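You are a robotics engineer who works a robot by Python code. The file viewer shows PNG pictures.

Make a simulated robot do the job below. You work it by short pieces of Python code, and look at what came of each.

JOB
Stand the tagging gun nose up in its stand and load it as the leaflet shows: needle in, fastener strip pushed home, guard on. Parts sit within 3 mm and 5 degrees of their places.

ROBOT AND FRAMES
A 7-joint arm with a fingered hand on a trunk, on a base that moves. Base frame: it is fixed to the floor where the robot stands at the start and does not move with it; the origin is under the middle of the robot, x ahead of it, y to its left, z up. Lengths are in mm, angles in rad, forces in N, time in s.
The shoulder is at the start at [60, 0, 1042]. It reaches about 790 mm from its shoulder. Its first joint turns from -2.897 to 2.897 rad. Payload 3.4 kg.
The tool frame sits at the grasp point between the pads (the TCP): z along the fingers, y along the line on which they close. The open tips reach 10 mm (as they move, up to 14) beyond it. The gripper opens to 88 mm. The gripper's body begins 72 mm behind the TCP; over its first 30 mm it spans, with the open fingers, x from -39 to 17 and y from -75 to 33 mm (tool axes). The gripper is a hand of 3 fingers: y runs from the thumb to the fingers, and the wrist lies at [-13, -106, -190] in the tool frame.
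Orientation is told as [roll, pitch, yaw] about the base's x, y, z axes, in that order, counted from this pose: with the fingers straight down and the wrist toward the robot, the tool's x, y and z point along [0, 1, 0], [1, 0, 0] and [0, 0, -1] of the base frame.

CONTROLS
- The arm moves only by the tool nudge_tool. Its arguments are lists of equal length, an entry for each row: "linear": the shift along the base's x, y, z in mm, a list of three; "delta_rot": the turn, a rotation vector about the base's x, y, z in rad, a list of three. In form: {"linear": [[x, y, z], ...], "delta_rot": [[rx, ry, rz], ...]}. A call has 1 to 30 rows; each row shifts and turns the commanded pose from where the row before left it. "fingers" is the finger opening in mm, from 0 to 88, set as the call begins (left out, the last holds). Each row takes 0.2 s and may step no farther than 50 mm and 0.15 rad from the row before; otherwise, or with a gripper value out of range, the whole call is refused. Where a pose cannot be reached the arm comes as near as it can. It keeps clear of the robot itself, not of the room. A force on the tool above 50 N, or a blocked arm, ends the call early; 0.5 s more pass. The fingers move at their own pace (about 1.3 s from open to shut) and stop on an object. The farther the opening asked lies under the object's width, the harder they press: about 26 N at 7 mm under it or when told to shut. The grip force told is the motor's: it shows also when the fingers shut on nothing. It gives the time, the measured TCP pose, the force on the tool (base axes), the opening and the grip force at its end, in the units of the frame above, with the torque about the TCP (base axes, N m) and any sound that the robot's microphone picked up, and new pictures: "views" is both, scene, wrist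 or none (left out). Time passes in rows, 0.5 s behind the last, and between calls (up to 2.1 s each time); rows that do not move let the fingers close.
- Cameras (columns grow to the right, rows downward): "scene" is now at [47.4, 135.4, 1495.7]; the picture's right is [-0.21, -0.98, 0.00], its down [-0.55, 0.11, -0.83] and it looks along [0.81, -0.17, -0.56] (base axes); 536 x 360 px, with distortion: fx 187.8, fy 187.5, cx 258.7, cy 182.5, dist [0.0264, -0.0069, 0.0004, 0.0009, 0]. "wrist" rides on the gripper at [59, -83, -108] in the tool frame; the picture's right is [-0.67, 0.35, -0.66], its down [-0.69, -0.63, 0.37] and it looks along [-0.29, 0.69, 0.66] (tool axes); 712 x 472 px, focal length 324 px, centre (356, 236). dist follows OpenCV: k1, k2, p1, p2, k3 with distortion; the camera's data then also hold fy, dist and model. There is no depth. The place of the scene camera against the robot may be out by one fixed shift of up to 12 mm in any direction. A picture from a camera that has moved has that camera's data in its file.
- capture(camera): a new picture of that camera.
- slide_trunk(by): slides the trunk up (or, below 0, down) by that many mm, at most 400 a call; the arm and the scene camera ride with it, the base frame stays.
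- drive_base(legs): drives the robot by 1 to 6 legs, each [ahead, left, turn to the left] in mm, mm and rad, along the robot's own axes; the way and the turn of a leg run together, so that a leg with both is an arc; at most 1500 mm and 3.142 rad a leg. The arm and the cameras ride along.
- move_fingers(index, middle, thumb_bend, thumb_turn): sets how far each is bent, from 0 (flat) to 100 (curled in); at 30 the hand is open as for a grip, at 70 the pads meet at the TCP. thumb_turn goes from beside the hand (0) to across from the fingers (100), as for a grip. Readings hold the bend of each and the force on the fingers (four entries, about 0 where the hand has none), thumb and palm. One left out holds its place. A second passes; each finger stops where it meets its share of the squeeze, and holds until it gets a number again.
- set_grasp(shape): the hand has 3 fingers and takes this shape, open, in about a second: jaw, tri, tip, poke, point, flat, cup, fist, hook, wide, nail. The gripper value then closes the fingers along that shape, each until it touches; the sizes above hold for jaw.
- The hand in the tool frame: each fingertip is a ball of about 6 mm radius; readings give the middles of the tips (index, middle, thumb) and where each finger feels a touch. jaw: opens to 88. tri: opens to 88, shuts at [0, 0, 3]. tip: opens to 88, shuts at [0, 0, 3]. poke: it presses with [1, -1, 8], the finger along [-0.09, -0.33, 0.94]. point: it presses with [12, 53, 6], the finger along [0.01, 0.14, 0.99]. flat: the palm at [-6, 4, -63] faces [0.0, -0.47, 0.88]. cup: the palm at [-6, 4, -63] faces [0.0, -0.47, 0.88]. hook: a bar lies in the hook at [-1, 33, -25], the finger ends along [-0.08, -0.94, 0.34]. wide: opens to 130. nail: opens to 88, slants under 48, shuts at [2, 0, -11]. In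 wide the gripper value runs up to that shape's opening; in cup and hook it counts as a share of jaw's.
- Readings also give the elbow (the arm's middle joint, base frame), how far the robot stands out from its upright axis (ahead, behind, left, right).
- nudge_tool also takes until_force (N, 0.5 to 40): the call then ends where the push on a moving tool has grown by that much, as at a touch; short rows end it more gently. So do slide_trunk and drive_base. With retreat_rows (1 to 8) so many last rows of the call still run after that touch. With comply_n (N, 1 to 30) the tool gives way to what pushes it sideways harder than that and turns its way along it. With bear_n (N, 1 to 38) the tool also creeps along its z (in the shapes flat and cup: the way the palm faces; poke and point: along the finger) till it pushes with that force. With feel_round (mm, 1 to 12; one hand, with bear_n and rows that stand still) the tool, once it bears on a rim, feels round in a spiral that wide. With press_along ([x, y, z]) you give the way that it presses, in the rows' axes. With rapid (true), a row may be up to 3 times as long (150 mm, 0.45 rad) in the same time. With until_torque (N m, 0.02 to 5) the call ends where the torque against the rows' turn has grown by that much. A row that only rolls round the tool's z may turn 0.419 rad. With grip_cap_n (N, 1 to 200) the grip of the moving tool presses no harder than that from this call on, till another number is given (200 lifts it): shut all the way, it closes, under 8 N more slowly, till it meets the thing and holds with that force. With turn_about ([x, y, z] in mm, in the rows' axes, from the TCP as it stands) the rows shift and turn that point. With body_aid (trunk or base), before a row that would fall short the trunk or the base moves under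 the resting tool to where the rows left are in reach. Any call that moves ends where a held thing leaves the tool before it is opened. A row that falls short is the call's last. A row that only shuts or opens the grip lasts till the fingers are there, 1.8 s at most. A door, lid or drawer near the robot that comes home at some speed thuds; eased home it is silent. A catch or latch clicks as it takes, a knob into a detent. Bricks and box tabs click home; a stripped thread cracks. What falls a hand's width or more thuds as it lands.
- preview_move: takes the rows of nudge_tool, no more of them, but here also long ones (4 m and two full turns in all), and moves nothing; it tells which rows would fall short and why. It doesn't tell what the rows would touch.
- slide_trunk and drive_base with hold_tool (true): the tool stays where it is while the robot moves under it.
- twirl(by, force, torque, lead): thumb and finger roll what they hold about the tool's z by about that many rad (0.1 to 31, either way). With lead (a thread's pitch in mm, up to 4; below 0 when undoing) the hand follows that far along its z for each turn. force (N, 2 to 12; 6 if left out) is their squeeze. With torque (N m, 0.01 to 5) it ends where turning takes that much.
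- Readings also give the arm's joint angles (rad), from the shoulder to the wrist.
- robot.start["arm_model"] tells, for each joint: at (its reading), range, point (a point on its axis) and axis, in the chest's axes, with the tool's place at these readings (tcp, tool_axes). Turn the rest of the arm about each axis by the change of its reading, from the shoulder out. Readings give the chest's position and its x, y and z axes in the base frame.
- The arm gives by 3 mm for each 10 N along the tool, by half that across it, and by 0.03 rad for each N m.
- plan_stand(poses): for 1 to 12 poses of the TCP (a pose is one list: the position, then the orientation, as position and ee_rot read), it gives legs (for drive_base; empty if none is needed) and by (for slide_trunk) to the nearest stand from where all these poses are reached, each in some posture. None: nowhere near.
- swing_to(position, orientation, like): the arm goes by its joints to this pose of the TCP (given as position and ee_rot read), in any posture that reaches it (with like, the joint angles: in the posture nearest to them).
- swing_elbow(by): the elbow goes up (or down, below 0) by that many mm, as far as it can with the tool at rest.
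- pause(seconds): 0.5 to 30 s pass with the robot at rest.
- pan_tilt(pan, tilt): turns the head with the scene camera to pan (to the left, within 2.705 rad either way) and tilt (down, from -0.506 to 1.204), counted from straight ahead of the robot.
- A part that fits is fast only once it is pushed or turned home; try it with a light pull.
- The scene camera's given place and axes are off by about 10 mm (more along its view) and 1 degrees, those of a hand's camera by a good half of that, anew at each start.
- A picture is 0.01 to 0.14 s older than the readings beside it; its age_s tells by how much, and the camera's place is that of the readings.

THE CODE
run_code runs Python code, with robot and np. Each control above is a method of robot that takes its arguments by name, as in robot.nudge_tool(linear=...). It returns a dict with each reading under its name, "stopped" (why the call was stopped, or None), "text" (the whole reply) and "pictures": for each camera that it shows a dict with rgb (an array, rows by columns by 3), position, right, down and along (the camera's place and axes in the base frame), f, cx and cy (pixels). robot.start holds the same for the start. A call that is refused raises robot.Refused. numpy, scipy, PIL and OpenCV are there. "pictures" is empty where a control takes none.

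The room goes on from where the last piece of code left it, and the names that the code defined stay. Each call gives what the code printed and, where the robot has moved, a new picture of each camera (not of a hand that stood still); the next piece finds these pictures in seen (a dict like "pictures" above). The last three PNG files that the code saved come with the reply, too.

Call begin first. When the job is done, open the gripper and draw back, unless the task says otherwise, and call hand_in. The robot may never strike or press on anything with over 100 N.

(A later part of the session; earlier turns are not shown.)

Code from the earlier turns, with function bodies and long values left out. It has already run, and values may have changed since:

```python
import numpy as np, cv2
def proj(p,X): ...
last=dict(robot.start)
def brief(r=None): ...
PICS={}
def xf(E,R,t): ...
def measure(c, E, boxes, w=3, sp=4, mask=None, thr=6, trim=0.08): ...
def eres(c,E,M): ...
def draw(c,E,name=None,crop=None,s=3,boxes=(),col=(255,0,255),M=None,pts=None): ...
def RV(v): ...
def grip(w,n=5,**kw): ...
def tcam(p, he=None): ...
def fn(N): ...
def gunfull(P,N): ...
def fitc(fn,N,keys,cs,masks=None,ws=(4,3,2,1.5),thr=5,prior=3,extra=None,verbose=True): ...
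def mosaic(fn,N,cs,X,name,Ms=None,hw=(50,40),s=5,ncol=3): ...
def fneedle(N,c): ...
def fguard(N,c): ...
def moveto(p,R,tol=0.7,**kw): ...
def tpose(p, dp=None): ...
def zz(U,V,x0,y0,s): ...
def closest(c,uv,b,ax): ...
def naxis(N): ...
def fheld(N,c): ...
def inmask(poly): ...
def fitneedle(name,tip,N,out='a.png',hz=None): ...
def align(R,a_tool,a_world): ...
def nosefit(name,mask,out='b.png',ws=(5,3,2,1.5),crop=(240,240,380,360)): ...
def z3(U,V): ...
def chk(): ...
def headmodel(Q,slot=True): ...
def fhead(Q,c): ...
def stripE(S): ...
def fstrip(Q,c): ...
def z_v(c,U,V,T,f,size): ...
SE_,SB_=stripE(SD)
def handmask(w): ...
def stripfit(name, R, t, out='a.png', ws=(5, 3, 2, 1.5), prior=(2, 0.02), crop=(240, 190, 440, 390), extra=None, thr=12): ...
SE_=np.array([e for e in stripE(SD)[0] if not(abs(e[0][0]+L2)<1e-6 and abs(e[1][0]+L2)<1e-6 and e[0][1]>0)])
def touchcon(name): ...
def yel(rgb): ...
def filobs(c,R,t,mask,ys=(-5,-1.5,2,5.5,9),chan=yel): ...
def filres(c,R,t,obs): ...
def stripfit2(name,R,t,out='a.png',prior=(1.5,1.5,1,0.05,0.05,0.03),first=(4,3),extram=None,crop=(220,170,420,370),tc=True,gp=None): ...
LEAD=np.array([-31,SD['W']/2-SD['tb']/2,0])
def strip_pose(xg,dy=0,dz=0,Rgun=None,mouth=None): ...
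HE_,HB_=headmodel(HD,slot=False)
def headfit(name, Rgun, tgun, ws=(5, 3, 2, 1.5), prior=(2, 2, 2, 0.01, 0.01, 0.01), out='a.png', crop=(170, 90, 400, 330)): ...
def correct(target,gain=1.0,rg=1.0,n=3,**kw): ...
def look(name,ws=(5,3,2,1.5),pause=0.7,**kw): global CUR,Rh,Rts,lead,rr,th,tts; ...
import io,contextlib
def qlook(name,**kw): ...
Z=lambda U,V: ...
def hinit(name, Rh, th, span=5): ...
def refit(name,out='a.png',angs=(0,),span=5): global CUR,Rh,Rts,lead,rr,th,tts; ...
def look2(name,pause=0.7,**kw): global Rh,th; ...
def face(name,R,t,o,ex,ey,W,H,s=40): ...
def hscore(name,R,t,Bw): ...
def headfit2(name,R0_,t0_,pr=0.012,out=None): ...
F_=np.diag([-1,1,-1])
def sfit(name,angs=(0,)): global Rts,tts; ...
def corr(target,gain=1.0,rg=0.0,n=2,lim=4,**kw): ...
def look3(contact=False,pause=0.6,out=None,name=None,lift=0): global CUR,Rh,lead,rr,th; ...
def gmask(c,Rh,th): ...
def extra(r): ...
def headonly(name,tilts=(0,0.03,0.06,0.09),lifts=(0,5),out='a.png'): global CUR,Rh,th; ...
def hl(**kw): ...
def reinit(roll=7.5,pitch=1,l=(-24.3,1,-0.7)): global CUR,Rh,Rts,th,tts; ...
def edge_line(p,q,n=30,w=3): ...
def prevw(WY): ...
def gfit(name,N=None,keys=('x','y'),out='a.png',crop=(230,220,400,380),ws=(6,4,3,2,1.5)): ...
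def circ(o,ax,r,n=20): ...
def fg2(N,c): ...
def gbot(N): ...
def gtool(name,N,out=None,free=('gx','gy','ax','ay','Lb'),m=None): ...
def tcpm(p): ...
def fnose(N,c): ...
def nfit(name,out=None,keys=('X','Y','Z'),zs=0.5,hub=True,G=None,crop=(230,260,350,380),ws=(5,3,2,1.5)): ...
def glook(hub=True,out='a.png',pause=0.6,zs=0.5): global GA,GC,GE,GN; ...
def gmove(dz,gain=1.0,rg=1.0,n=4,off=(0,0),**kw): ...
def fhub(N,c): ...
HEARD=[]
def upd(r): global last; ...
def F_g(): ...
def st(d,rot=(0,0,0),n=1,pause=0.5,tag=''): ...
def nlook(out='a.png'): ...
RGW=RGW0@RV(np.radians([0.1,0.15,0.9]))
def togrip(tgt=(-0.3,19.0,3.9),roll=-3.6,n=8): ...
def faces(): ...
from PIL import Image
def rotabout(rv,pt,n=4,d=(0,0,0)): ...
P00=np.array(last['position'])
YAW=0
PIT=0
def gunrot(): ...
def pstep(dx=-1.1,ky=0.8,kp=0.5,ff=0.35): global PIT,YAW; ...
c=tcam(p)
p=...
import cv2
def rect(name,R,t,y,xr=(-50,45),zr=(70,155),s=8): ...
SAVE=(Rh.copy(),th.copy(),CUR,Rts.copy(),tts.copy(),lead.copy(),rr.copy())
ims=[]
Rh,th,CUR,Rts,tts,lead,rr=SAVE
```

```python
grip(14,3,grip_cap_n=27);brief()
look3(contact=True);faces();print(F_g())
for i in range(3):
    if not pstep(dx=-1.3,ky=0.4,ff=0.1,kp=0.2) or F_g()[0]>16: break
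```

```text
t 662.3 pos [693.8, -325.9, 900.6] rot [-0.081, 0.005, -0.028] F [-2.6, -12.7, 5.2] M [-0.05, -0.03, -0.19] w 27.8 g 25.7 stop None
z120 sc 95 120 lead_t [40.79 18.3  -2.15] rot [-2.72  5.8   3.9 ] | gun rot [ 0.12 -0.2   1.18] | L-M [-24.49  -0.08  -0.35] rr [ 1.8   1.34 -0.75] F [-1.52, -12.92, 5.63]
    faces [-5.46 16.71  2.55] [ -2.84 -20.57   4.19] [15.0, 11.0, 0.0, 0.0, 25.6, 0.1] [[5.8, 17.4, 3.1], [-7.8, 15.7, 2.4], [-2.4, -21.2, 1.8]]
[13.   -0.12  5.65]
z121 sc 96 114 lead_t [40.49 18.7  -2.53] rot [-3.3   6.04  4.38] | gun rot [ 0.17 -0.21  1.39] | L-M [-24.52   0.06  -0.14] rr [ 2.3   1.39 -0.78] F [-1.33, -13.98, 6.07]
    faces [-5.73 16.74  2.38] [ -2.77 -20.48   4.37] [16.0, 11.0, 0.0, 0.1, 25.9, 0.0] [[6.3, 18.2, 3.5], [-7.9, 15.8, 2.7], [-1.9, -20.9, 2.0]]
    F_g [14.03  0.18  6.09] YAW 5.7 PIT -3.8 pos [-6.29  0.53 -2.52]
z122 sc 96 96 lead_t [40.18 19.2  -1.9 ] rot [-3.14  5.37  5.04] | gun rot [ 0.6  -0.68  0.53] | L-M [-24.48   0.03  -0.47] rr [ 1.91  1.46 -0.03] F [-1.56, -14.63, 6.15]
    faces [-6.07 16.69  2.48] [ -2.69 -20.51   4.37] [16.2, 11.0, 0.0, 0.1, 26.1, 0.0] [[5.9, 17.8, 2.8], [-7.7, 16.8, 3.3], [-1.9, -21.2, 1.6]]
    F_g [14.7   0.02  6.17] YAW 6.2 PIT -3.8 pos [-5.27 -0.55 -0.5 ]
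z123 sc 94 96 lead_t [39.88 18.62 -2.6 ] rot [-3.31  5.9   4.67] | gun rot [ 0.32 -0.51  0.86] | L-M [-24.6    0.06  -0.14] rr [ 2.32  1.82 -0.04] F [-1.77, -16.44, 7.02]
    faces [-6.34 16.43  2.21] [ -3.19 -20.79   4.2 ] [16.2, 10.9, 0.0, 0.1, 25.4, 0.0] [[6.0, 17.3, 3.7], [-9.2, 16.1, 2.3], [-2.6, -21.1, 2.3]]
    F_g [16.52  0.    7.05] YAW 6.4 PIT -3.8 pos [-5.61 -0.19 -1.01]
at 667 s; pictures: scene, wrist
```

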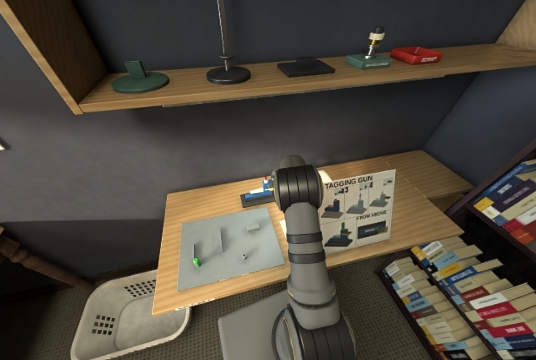

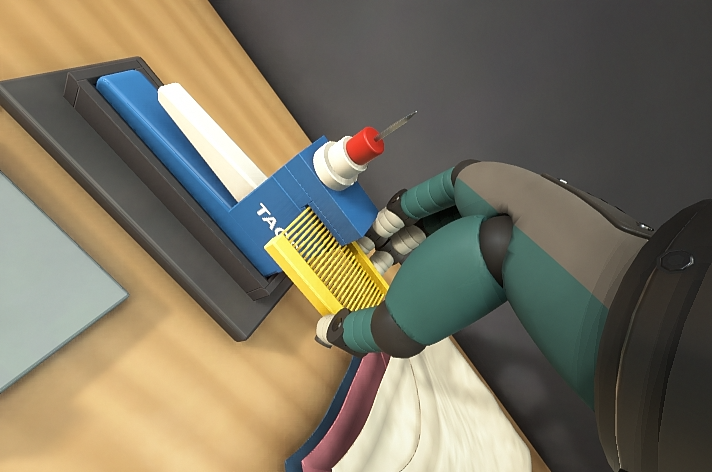

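```python
def ustep(dx,fzm=0.4,dyb=0.0,ky=0.8,kp=0.6,kr=0.6,ffy=0):
    global YAW,PIT
    F=F_g();Fn=F[0]-dx*1.1
    fzt=max(0.1,(64*Fn-130)/156+fzm)
    dz=-np.clip((fzt-F[2])/1.8,-1.0,0.9)
    dy=np.clip(F[1]*0.4,-0.5,0.5)+dyb
    yaw=np.clip(-(rr[2]-0.2)*ky+ffy,-1.5,1.5);pit=np.clip(-(rr[1]-0.4)*kp,-0.8,0.8);rol=np.clip(-(rr[0]-0.3)*kr,-1,1)
    if PIT+pit<-4.5: pit=0
    YAW+=yaw;PIT+=pit
    rv=RGW@np.radians([rol,pit,yaw]);n0=len(HEARD)
    rotabout(rv,[0,17,3],n=2,d=(dx,dy,dz))
    look3(contact=True);faces();print('    F_g',F_g(),'YAW %.1f PIT %.1f'%(YAW,PIT),'pos',(np.array(last['position'])-P00)@RGW)
    fz=min((tts+Rts@[15.5,18.7,0])[2],(tts+Rts@[15.5,-18.7,0])[2])
    return len(HEARD)==n0 and fz>0.7 and gunrot()[1]>-1.5
for i in range(6):
    if not ustep(1.6) or F_g()[0]<6: break
```

```text
z124 sc 94 91 lead_t [39.96 18.82 -2.57] rot [-3.62  5.87  4.87] | gun rot [ 0.42 -0.48  0.56] | L-M [-24.58  -0.12  -0.15] rr [1.5  1.75 0.12] F [-0.94, -14.42, 5.92]
    faces [-6.26 16.47  2.22] [ -2.97 -20.72   4.42] [16.6, 11.2, 0.0, 0.1, 25.1, 0.0] [[5.6, 17.4, 2.8], [-9.0, 15.9, 2.6], [-1.6, -21.0, 2.9]]
    F_g [14.43  0.61  5.94] YAW 6.5 PIT -3.8 pos [-5.59 -0.38 -0.6 ]
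z125 sc 92 93 lead_t [40.27 18.98 -2.2 ] rot [-3.53  5.78  4.97] | gun rot [ 0.57 -0.71  0.34] | L-M [-24.61  -0.05  -0.46] rr [0.87 1.86 0.41] F [-0.09, -11.4, 4.95]
    faces [-5.95 16.55  2.51] [ -2.61 -20.64   4.64] [16.2, 10.9, 0.0, 0.0, 24.7, 0.0] [[6.6, 18.0, 2.6], [-8.4, 16.0, 3.4], [-2.4, -20.5, 3.1]]
    F_g [11.34  1.14  4.96] YAW 6.6 PIT -3.8 pos [-5.38 -0.46 -0.1 ]
z126 sc 92 96 lead_t [40.51 19.06 -1.9 ] rot [-3.58  5.48  5.04] | gun rot [ 0.46 -0.85  0.28] | L-M [-24.58  -0.19  -0.5 ] rr [0.41 1.72 0.75] F [-0.65, -9.98, 4.32]
    faces [-5.73 16.57  2.58] [ -2.34 -20.62   4.75] [15.7, 10.7, 0.0, 0.0, 24.8, 0.1] [[6.3, 17.1, 2.9], [-8.0, 16.6, 3.0], [-2.5, -21.1, 3.1]]
    F_g [9.99 0.43 4.33] YAW 6.4 PIT -3.8 pos [-5.78  0.51  0.19]
z127 sc 92 99 lead_t [41.58 17.76 -0.97] rot [-2.75  4.73  3.3 ] | gun rot [ 0.85 -0.87  0.46] | L-M [-24.4   -0.21  -1.01] rr [-0.73  1.34  1.71] F [0.21, -9.64, 3.7]
    faces [-4.77 16.63  2.86] [ -2.55 -20.67   4.56] [15.9, 11.4, 0.0, 0.0, 25.2, 0.1] [[7.0, 17.4, 2.4], [-7.5, 15.8, 3.7], [-2.7, -21.2, 2.3]]
    F_g [9.56 1.24 3.7 ] YAW 6.0 PIT -3.8 pos [-5.73  1.93  0.87]
z128 sc 90 105 lead_t [42.06 16.5  -1.86] rot [-2.83  5.67  1.65] | gun rot [ 0.64 -0.82  0.36] | L-M [-24.44  -0.21  -0.61] rr [-0.23  1.75  2.54] F [-0.49, -6.22, 2.35]
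    faces [-4.24 16.72  2.7 ] [ -3.07 -20.61   4.48] [15.1, 11.2, 0.0, 0.0, 25.4, 0.0] [[6.1, 17.3, 2.5], [-8.4, 17.3, 2.9], [-1.8, -20.2, 2.1]]
    F_g [6.23 0.18 2.36] YAW 4.8 PIT -4.4 pos [-5.71  1.72 -0.13]
z129 sc 88 122 lead_t [42.45 16.08 -2.63] rot [-3.18  6.27  1.27] | gun rot [-0.05 -0.66  0.95] | L-M [-24.56   0.41  -0.48] rr [1.03 1.88 0.98] F [-0.83, -6.26, 2.15]
    faces [-3.8  16.65  2.4 ] [ -2.86 -20.68   4.42] [14.2, 10.9, 0.0, 0.0, 25.3, 0.0] [[8.0, 16.6, 3.0], [-8.2, 15.7, 2.5], [-1.8, -20.9, 2.4]]
    F_g [ 6.31 -0.16  2.16] YAW 3.3 PIT -4.4 pos [-5.9   1.6   0.07]
at 676 s; pictures: scene, wrist
```

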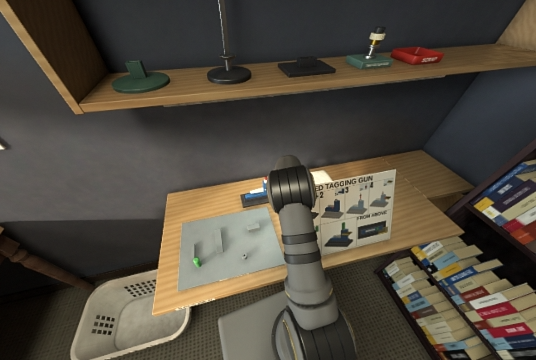

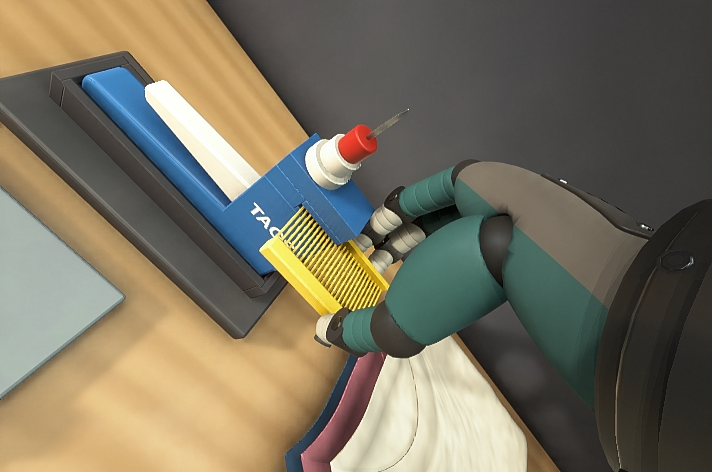

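```python
chk()
for i in range(6):
    if not ustep(1.0,fzm=0.5,ffy=-0.2) or F_g()[0]<0.8: break
```

```text
q [0.087, 0.794, -0.361, 1.513, -2.166, -0.38, 2.056] elbow [369.5, -188.8, 1264.3] clear (np.float64(72.0), np.float64(84.0), np.float64(115.0))
z130 sc 88 134 lead_t [42.86 17.47 -2.22] rot [-3.04  6.13  3.01] | gun rot [-0.21 -0.52  0.83] | L-M [-24.49   0.25  -0.44] rr [ 0.72  1.67 -1.17] F [-0.79, -3.81, 1.27]
    faces [-3.39 16.62  2.74] [ -1.33 -20.68   4.61] [14.4, 9.7, 0.1, 0.0, 24.7, 0.0] [[7.7, 16.9, 3.1], [-8.8, 16.1, 2.9], [0.0, -21.1, 3.0]]
    F_g [ 3.87 -0.38  1.28] YAW 2.5 PIT -4.4 pos [-4.98  1.5  -0.12]
z131 sc 91 117 lead_t [42.97 17.47 -2.43] rot [-3.33  6.16  2.99] | gun rot [-0.37 -0.62  0.99] | L-M [-24.53   0.38  -0.34] rr [ 0.83  1.79 -1.06] F [-1.04, -3.08, 0.89]
    faces [-3.28 16.65  2.55] [ -1.22 -20.64   4.61] [14.4, 10.0, 0.1, 0.1, 24.7, 0.0] [[7.6, 16.9, 3.4], [-8.1, 16.2, 2.6], [-0.2, -20.7, 3.5]]
    F_g [ 3.17 -0.71  0.9 ] YAW 3.4 PIT -4.4 pos [-4.9   1.71  0.17]
z132 sc 93 100 lead_t [43.04 17.86 -1.6 ] rot [-3.04  5.45  3.27] | gun rot [ 0.39 -0.99  0.32] | L-M [-24.53   0.35  -0.72] rr [-0.62  1.6   0.4 ] F [-0.18, -2.41, 0.3]
    faces [-3.27 16.78  2.8 ] [ -1.04 -20.5    4.68] [14.5, 10.2, 0.0, 0.1, 24.4, 0.1] [[8.2, 17.0, 2.1], [-8.3, 16.2, 2.6], [0.9, -20.4, 2.2]]
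    F_g [2.42 0.07 0.3 ] YAW 4.2 PIT -4.4 pos [-4.52 -0.04  1.79]
z133 sc 90 115 lead_t [42.77 17.6  -1.34] rot [-2.97  5.11  2.83] | gun rot [-1.5   0.36  0.93] | L-M [-24.51   0.95  -0.87] rr [ 1.66 -0.18  0.31] F [0.01, -0.49, -0.22]
    faces [-3.56 16.87  2.78] [ -1.63 -20.43   4.64] [13.5, 10.9, 0.0, 0.0, 24.4, 0.0] [[6.3, 16.7, 3.1], [-7.0, 17.0, 2.6], [-0.7, -20.6, 2.4]]
    F_g [ 0.49  0.06 -0.22] YAW 3.8 PIT -4.4 pos [-3.74  0.22 -0.11]
at 681 s; pictures: scene, wrist
```

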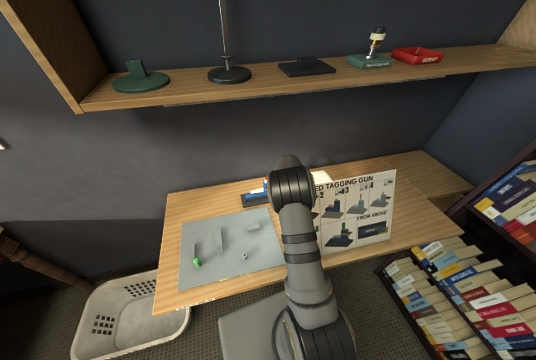

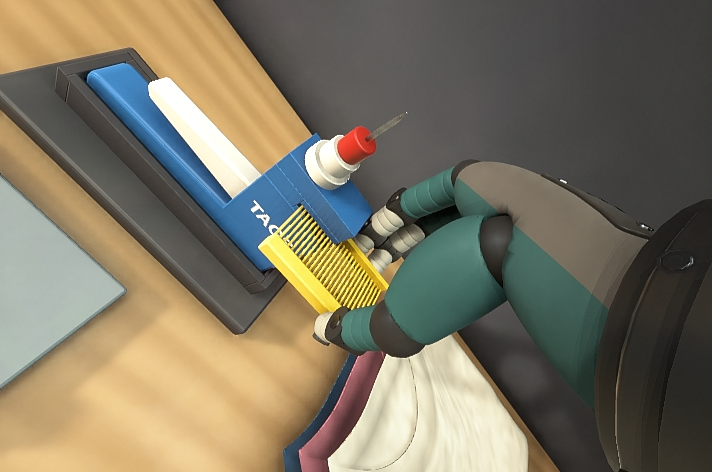

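```python
grip(18,4,grip_cap_n=9);look3(contact=True);print(F_g())
for i in range(4):
    g=gunrot()
    rotabout(RGW@np.radians([0,0,np.clip(-(rr[2]-0.2)*0.5,-1,1)]),[0,17,3],n=2,d=(1.0,np.clip(g[0]*0.8,-1,1),0))
    look3(contact=True);print('    F_g',F_g(),'pos',(np.array(last['position'])-P00)@RGW)
    if F_g()[0]<-1.2 or lead[0]>-22.5: break
```

```text
z134 sc 90 96 lead_t [43.13 17.09 -1.25] rot [-2.52  5.45  2.34] | gun rot [-0.19  0.21  1.22] | L-M [-24.51   0.44  -3.13] rr [-0.07  0.14  0.43] F [-0.04, -0.72, -0.46]
[ 0.72  0.03 -0.46]
z135 sc 88 95 lead_t [43.34 17.92 -0.65] rot [-2.31  5.14  2.66] | gun rot [-1.05 -0.19  0.19] | L-M [-24.51   0.31  -0.49] rr [0.66 0.21 1.08] F [-0.16, -0.31, -0.51]
    F_g [ 0.33 -0.13 -0.51] pos [-3.5   0.75  0.69]
z136 sc 92 104 lead_t [43.68 17.98 -0.8 ] rot [-2.57  5.15  2.63] | gun rot [-1.49  0.31  0.96] | L-M [-24.26   0.83  -0.92] rr [ 1.29 -0.22 -0.04] F [0.34, 0.14, -0.02]
    F_g [-0.17  0.32 -0.02] pos [-2.36  0.47  0.79]
z137 sc 91 103 lead_t [43.72 17.99 -1.1 ] rot [-2.81  5.36  2.65] | gun rot [0.6  0.1  0.42] | L-M [-23.23   0.49  -0.99] rr [-0.44  0.28  0.41] F [0.49, -0.11, 0.19]
    F_g [0.06 0.5  0.18] pos [-1.76 -0.47  0.9 ]
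z138 sc 92 98 lead_t [43.85 17.93 -1.16] rot [-2.9   5.34  2.55] | gun rot [0.54 0.07 0.36] | L-M [-22.73   0.83  -0.59] rr [-0.3   0.3   0.57] F [0.2, -0.04, -0.53]
    F_g [ 0.02  0.2  -0.53] pos [-1.   -0.09  0.7 ]
at 688 s; pictures: scene, wrist
```

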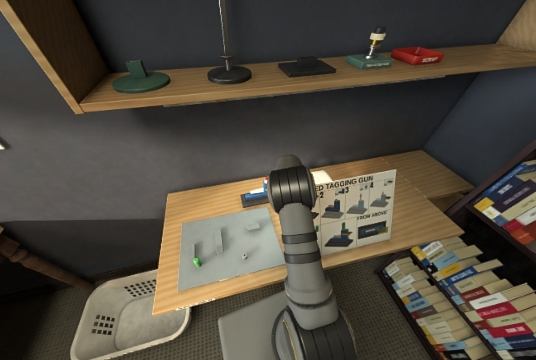

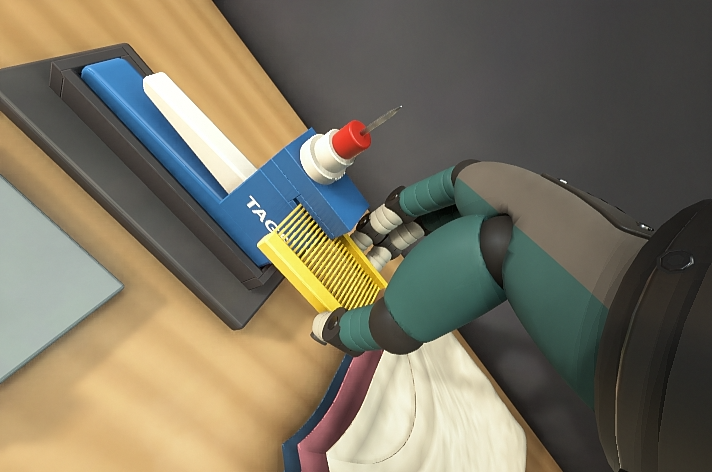

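```python
SAVE=(Rh.copy(),th.copy(),CUR,Rts.copy(),tts.copy(),lead.copy(),rr.copy())
ims=[]
def grid(im,xr,zr,s):
    for x in range(int(np.ceil(xr[0])),int(xr[1])):
        if x%1==0: cv2.line(im,(int((x-xr[0])*s),0),(int((x-xr[0])*s),18 if x%5==0 else 8),(255,0,255),1)
    for z in range(int(zr[0]),int(zr[1])): cv2.line(im,(0,int((zr[1]-z)*s)),(18 if z%5==0 else 8,int((zr[1]-z)*s)),(255,0,255),1)
    return im
xr=(-35,5);zr=(76,96)
for nm in ['z138','z133','z105','z103']:
    if nm!='z138': headonly(nm,tilts=(0,),lifts=(0,),out=None)
    ims.append(grid(rect(nm,Rh,th,-10.5,xr=xr,zr=zr,s=18).copy(),xr,zr,18))
Image.fromarray(np.concatenate([np.concatenate(ims[:2],1),np.concatenate(ims[2:],1)],0)).save('a.png')
Rh,th,CUR,Rts,tts,lead,rr=SAVE
print([(k,PICS[k]['read'].get('time')) for k in PICS if k[0] in 'stuvwxy' and 'read' in PICS[k]])
```

```text
z133 sc 105 gun rot [-1.72  0.33  1.26] mouth shift [-1.85 -1.46  2.41] heel shift [-2.28 -7.    3.27] F [0.01, -0.49, -0.22]
z105 sc 107 gun rot [-0.02 -0.05  0.18] mouth shift [-1.03  0.19  0.18] heel shift [-0.96 -0.27  0.06] F [0.02, -0.04, -0.07]
z103 sc 95 gun rot [-0.04 -0.03  0.59] mouth shift [-0.8  -0.19  0.39] heel shift [-0.74 -1.62  0.31] F [-0.1, 0.11, -0.17]
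[('tip10', 53.8), ('s1', 128.3), ('sc1', 128.3), ('tri6', 155.7), ('t1', 234.6), ('t2', 238.1), ('u1', 246.9), ('u2', 250.0), ('v1', 255.9), ('v2', 259.2), ('v3', 263.3), ('v4', 266.7), ('w1', 273.5), ('w2', 279.8), ('w3', 281.6), ('w4', 282.6), ('w5', 284.6), ('w6', 286.2), ('w7', 287.9), ('w8', 289.9), ('w9', 291.6), ('x0', 293.4), ('x1', 294.7), ('x2', 296.3), ('x3', 297.8), ('x4', 299.3), ('x5', 300.9), ('y1', 304.0), ('y2', 306.3), ('y3', 308.4), ('y4', 310.2), ('y5', 311.7)]
at 688 s; pictures: a.png
```

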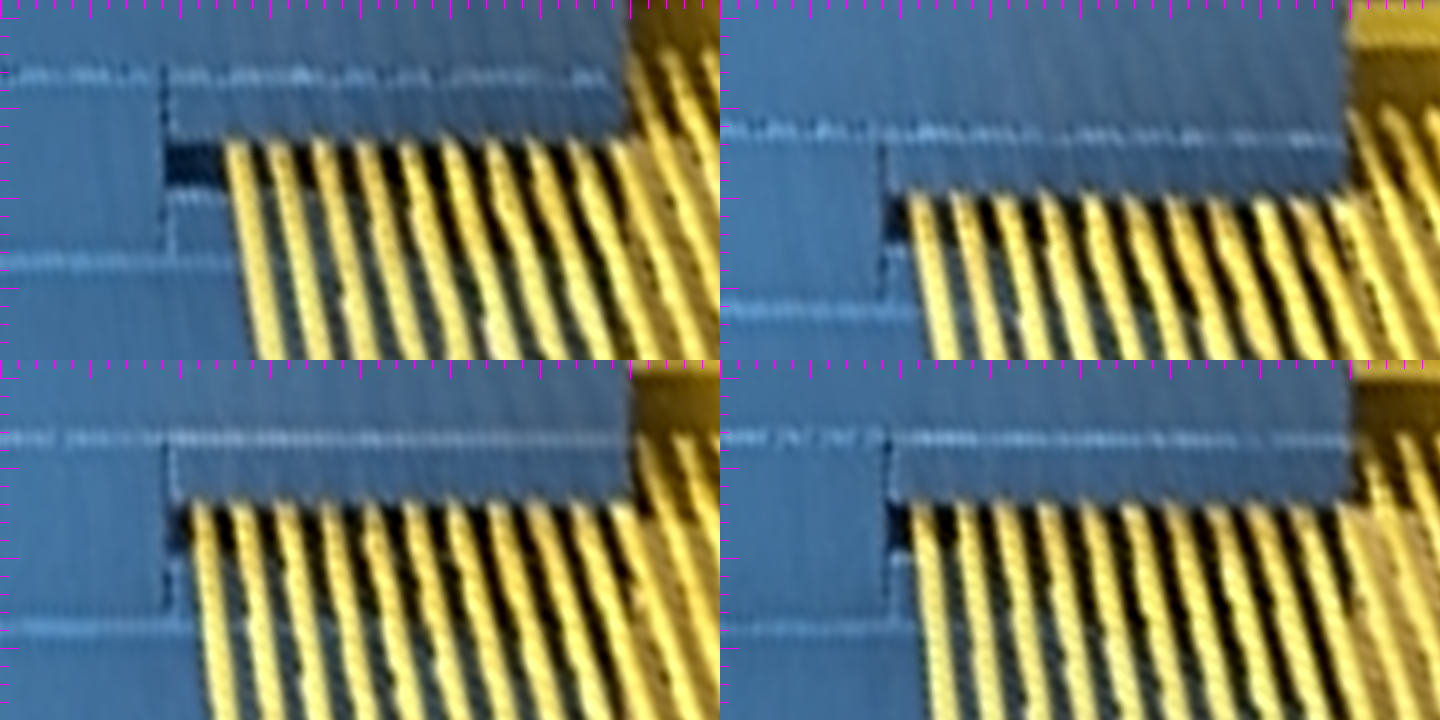

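```python
def rectz(name,R,t,z,xr,yr,s):
    c=tcam(PICS[name]);xs=np.arange(xr[0],xr[1],1/s);ys=np.arange(yr[1],yr[0],-1/s)
    X,Y=np.meshgrid(xs,ys);Pp=np.stack([X,Y,np.full_like(X,z)],-1).reshape(-1,3)@R.T+t
    px=proj(c,Pp).reshape(X.shape+(2,)).astype(np.float32)
    return cv2.remap(c['rgb'],px[...,0],px[...,1],cv2.INTER_CUBIC)
xr=(-36,36);yr=(-22,22)
ims=[grid(rectz('z138',Rts,tts,z,xr,yr,18).copy(),xr,yr,18) for z in (0.3,3.47)]
Image.fromarray(ims[0]).save('a.png');Image.fromarray(ims[1]).save('b.png')
im=ims[0].astype(float);row=im[(22+2)*18:(22+5)*18].mean(0);v=row[:,0]-row[:,2]
from scipy.signal import find_peaks
pk=find_peaks(cv2.GaussianBlur(row[:,0].reshape(1,-1),(0,0),4).ravel(),distance=25)[0];print(pk/18+xr[0])
Image.fromarray(PICS['t1']['rgb']).resize((1424,944),Image.BICUBIC).save('c.png')
```

```text
[-34.22 -31.72 -30.06 -27.61 -25.17 -22.83 -20.33 -17.94 -15.5  -13.11 -10.72  -8.28  -5.83  -3.44  -1.     1.39   3.83   6.28   8.67  11.11  13.61  16.
  18.44  20.89  23.28  25.17  27.67  30.22  33.11]
at 688 s; pictures: a.png, b.png, c.png
```

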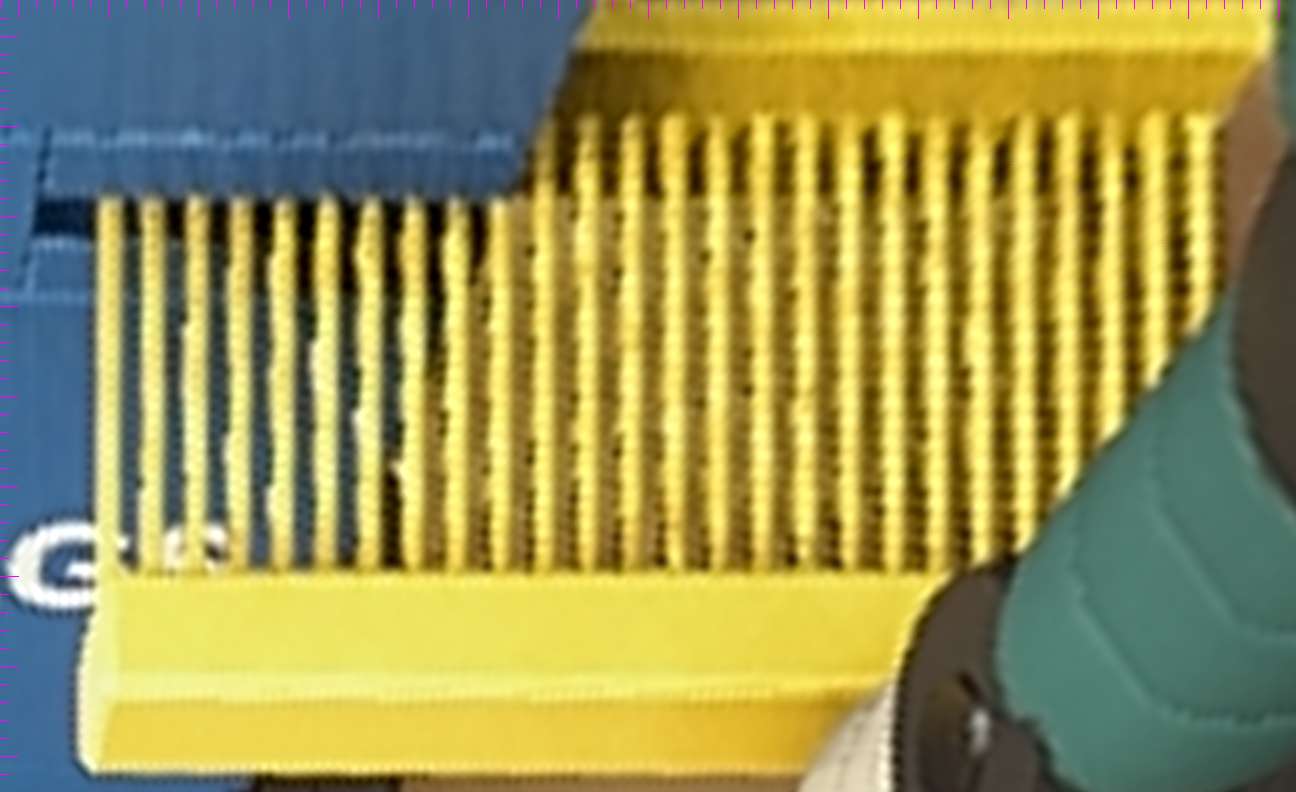

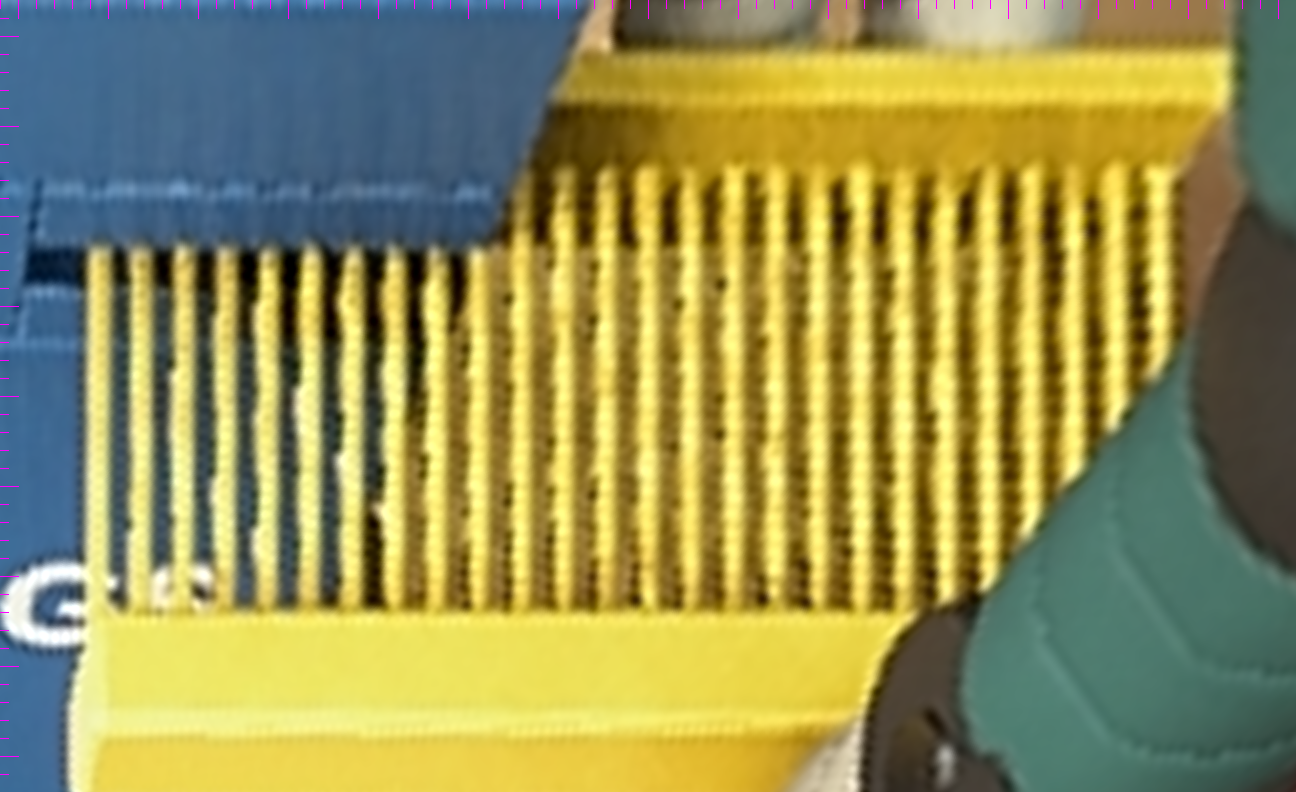

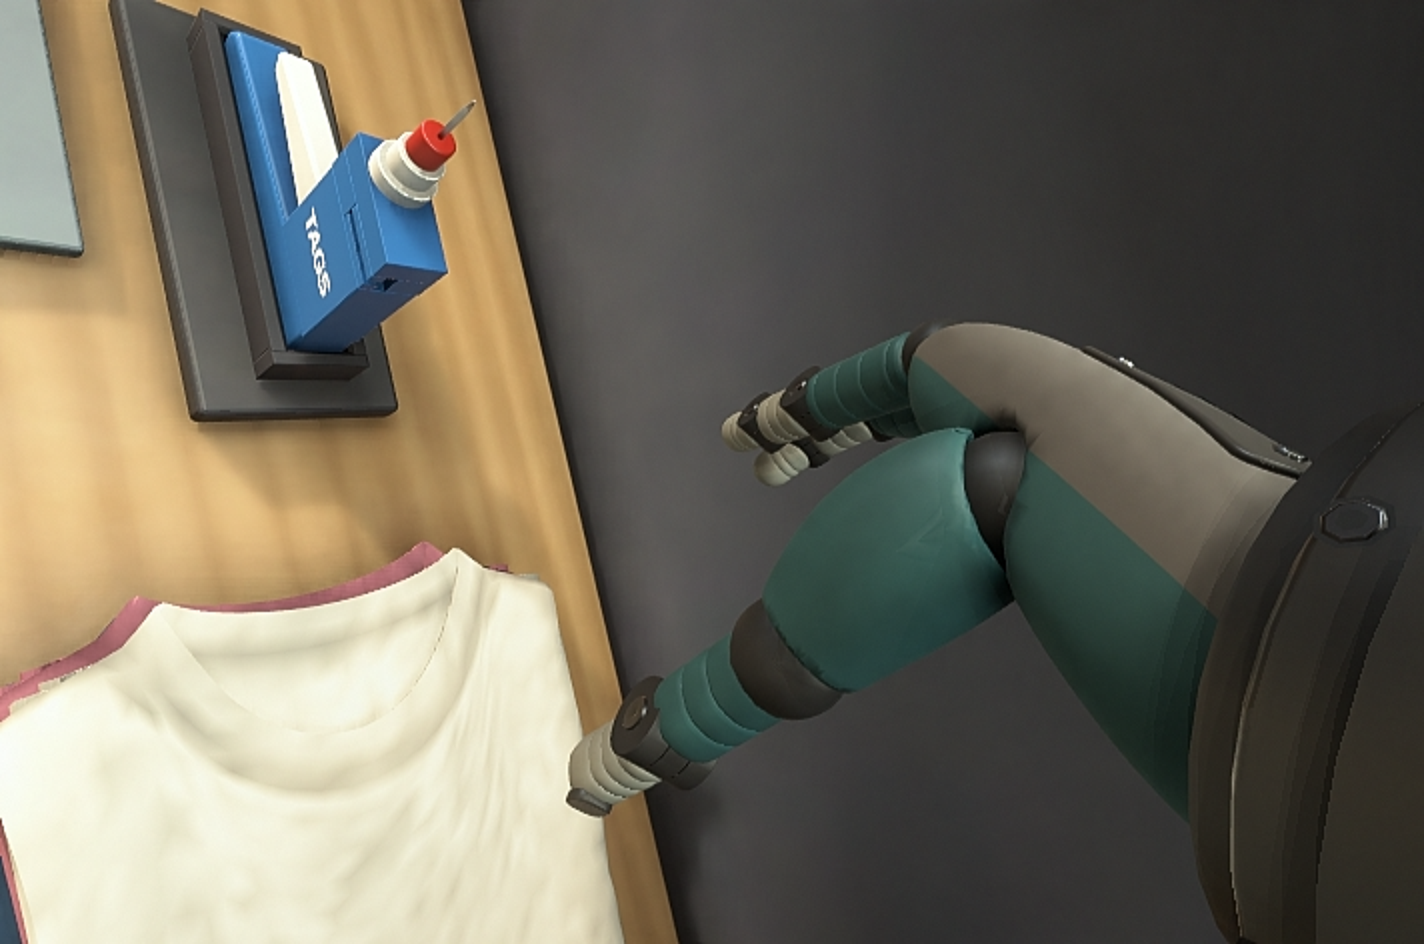

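```python
def ycrop(nm,s=6,pad=25):
    im=PICS[nm]['rgb'].astype(int);m=(im[...,0]>150)&(im[...,1]>140)&(im[...,1]-im[...,2]>95)&(im[...,0]-im[...,1]<35)
    n,l,stt,_=cv2.connectedComponentsWithStats(cv2.dilate(m.astype(np.uint8),np.ones((7,7))));k=1+np.argmax(stt[1:,4]);x,y,w,h=stt[k,:4]
    return Image.fromarray(PICS[nm]['rgb']).crop((x-pad,y-pad,x+w+pad,y+h+pad)).resize(((w+2*pad)*s,(h+2*pad)*s),Image.BICUBIC)
ycrop('v4').save('a.png');ycrop('w2').save('b.png');ycrop('w5').save('c.png')
```

```text
at 688 s; pictures: a.png, b.png, c.png
```

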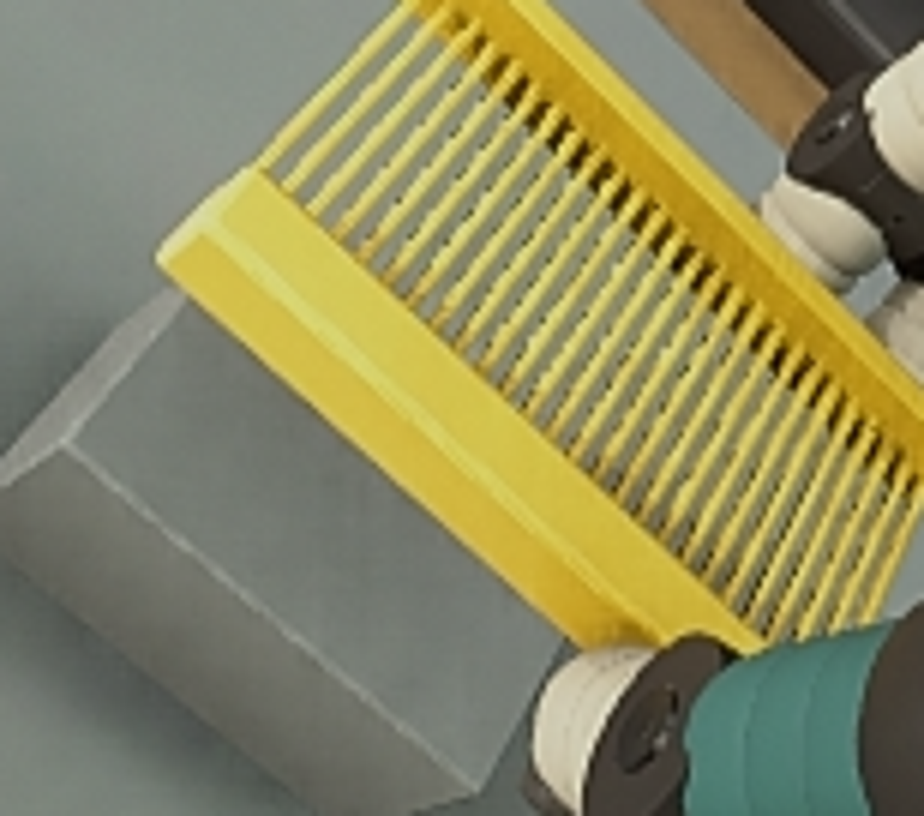

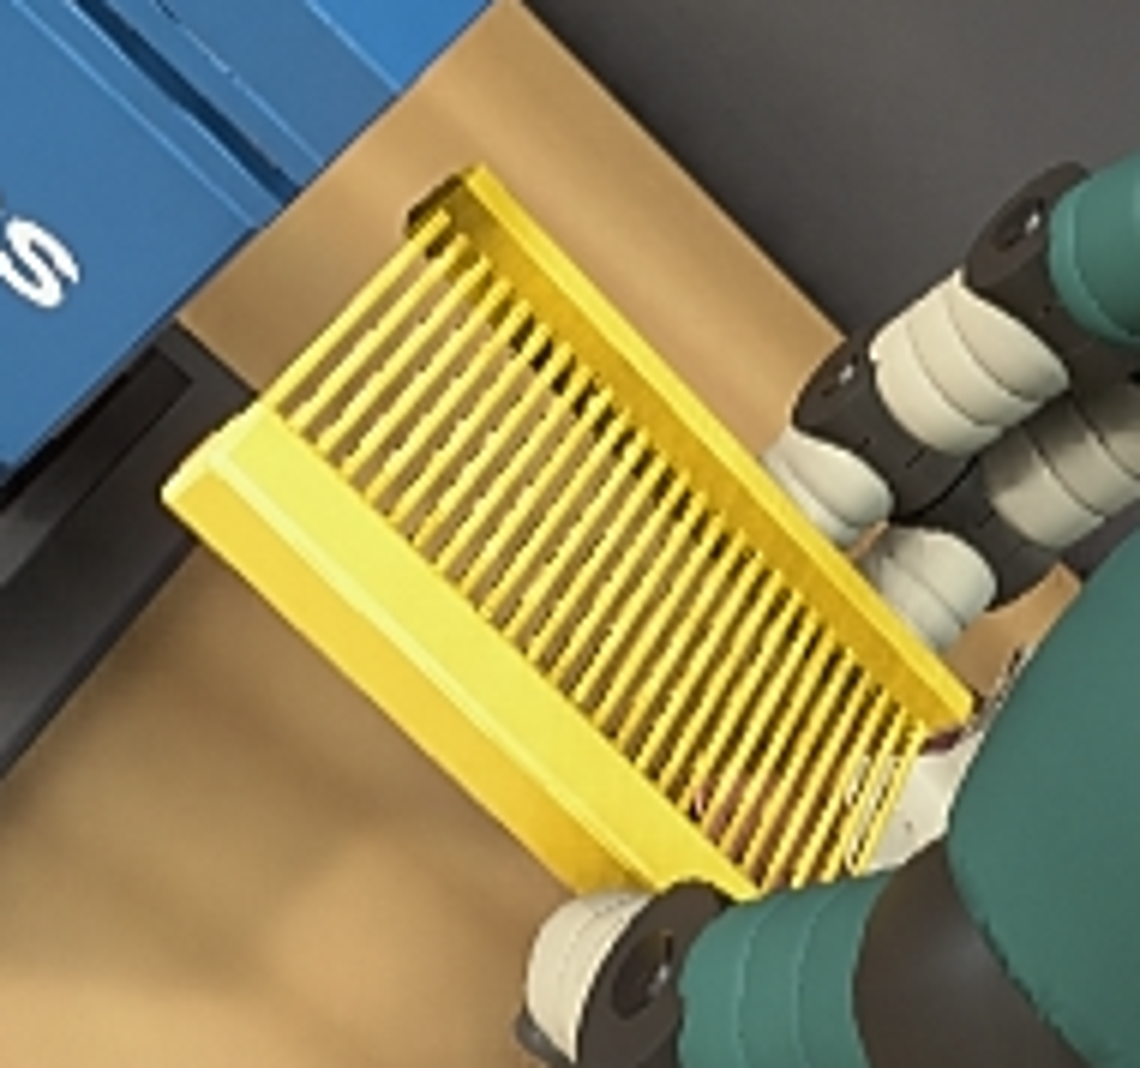

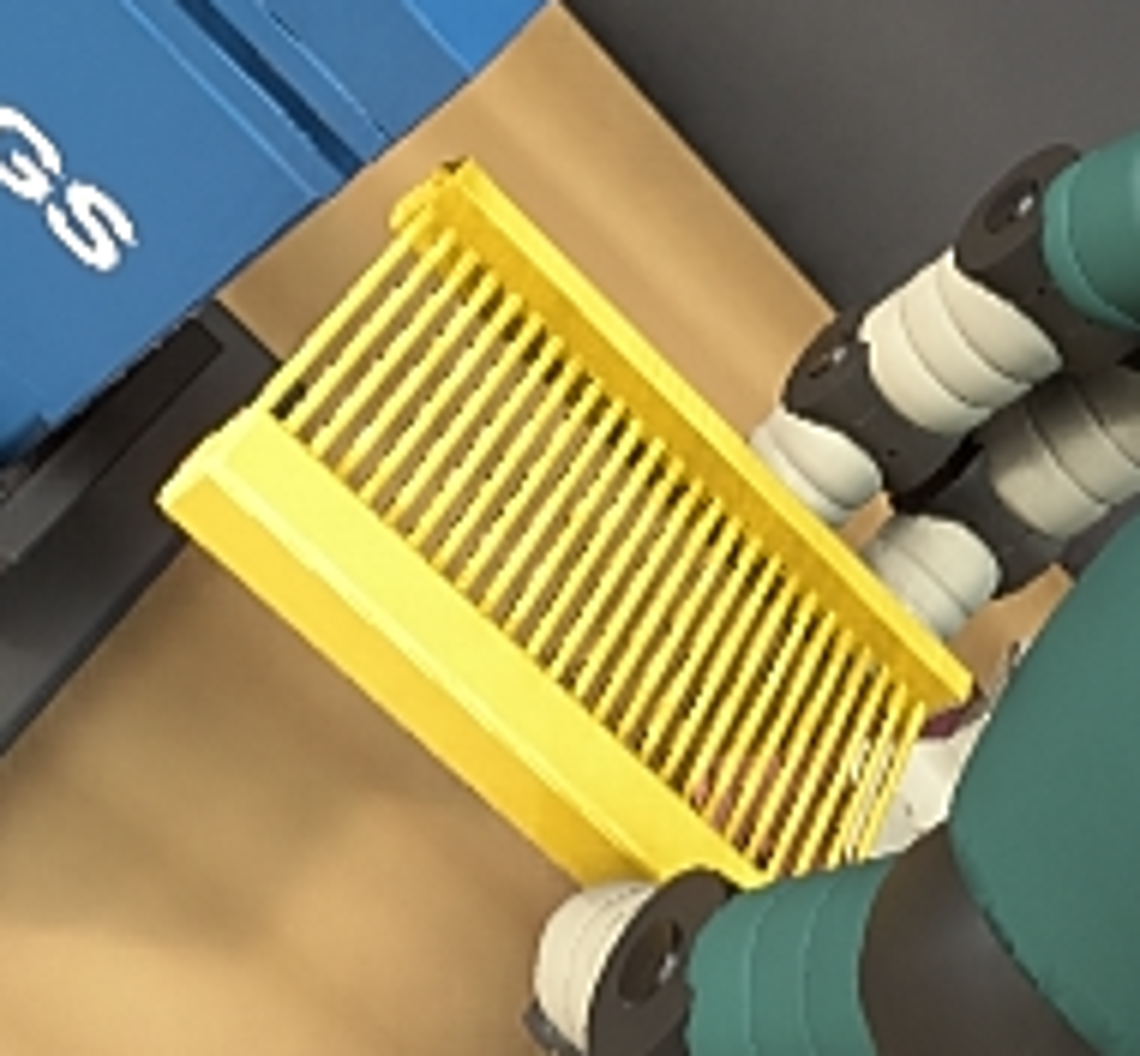

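```python
SAVE=(Rh.copy(),th.copy(),CUR,Rts.copy(),tts.copy(),lead.copy(),rr.copy())
ims=[];FW={}
for nm in ['w1','w2','w5']:
    best=None
    for l in [(46,16,2.5),(47,17,4),(45,17,1),(46,18,3),(47,16,5)]:
      for ro in (0,-3):
        R=RV(np.radians([ro,0,0]))@F_.T;t=np.array(l)-R@LEAD
        try:
            with contextlib.redirect_stdout(io.StringIO()): R,t=stripfit2(nm,R,t,out=None)
        except Exception as e: continue
        c=tcam(PICS[nm]);M=measure(c,xf(SE_,R,t),[(R,t,lo,hi) for lo,hi in SB_],1.5,sp=3,mask=handmask(PICS[nm]['read']['fingertips']),thr=12);r=eres(c,xf(SE_,R,t),M);sc=np.exp(-r*r/0.2).sum()
        if best is None or sc>best[0]: best=(sc,R,t)
    sc,R,t=best;FW[nm]=(R,t);print(nm,sc,t+R@LEAD)
    xr=(-36,36);zr=(-7,7)
    ims.append(grid(rect(nm,R,t,15.76,xr=xr,zr=zr,s=18).copy(),xr,zr,18))
Image.fromarray(np.concatenate(ims,0)).save('a.png')
R,t=FW['w5'];Image.fromarray(grid(rectz('w5',R,t,0,(-36,36),(-22,26),18).copy(),(-36,36),(-22,26),18)).save('b.png')
Rh,th,CUR,Rts,tts,lead,rr=SAVE
```

```text
w1 136.18052156214063 [47.11 17.54  2.65]
w2 127.13777065615952 [47.39 19.24  1.57]
w5 127.89141697977752 [47.42 17.99  2.3 ]
at 688 s; pictures: a.png, b.png
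```

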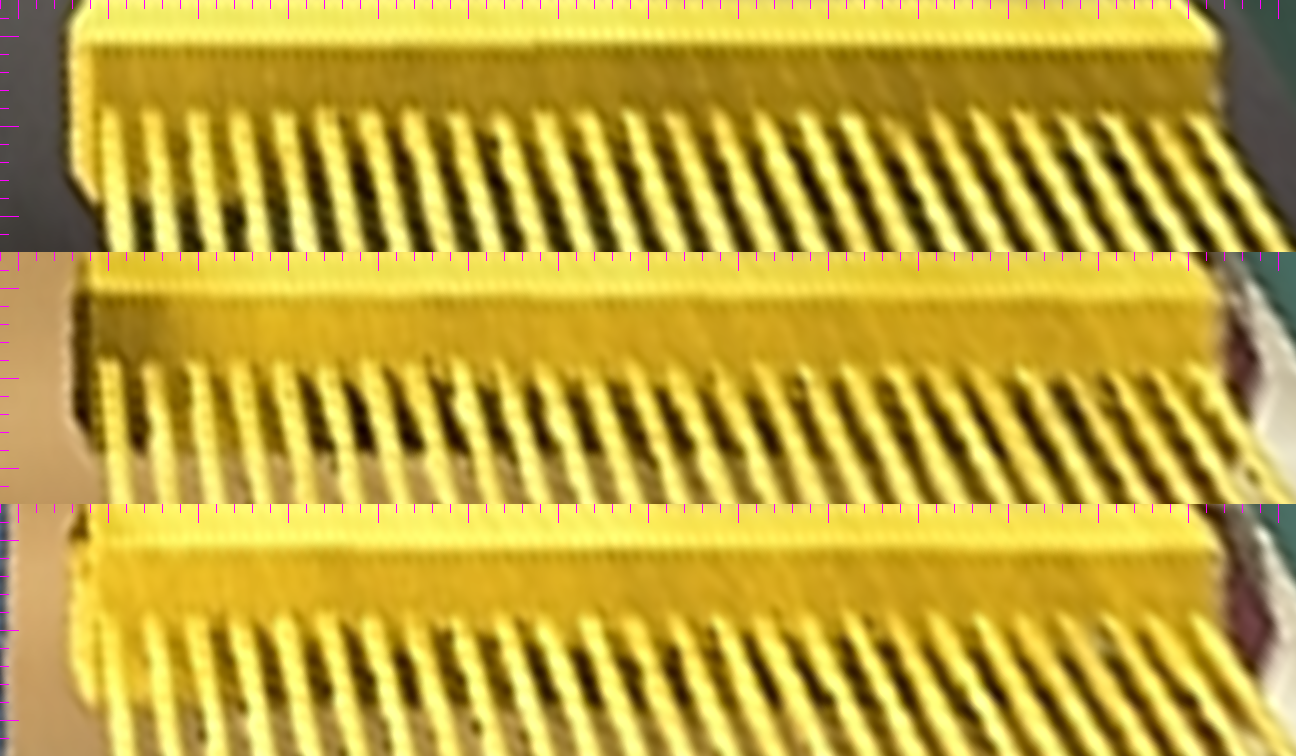

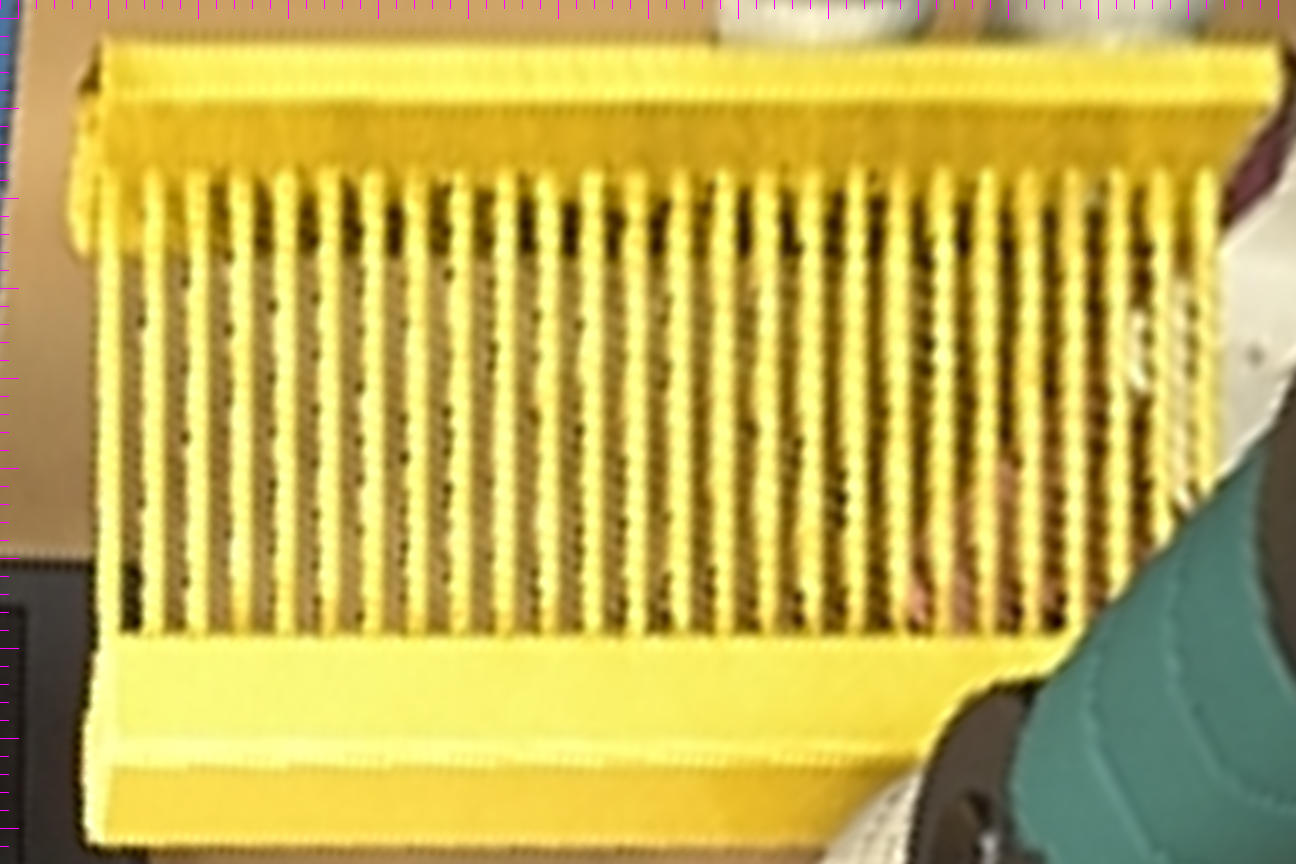

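```python
Image.fromarray(PICS['leaf1']['rgb']).resize((1424,944),Image.LANCZOS).save('a.png')
Image.fromarray(PICS['leaf2']['rgb']).crop((180,60,380,240)).resize((1400,1260),Image.BICUBIC).save('b.png')
Image.fromarray(PICS['leaf3']['rgb']).crop((270,70,410,210)).resize((1260,1260),Image.BICUBIC).save('c.png')
```

```text
at 688 s; pictures: a.png, b.png, c.png
```

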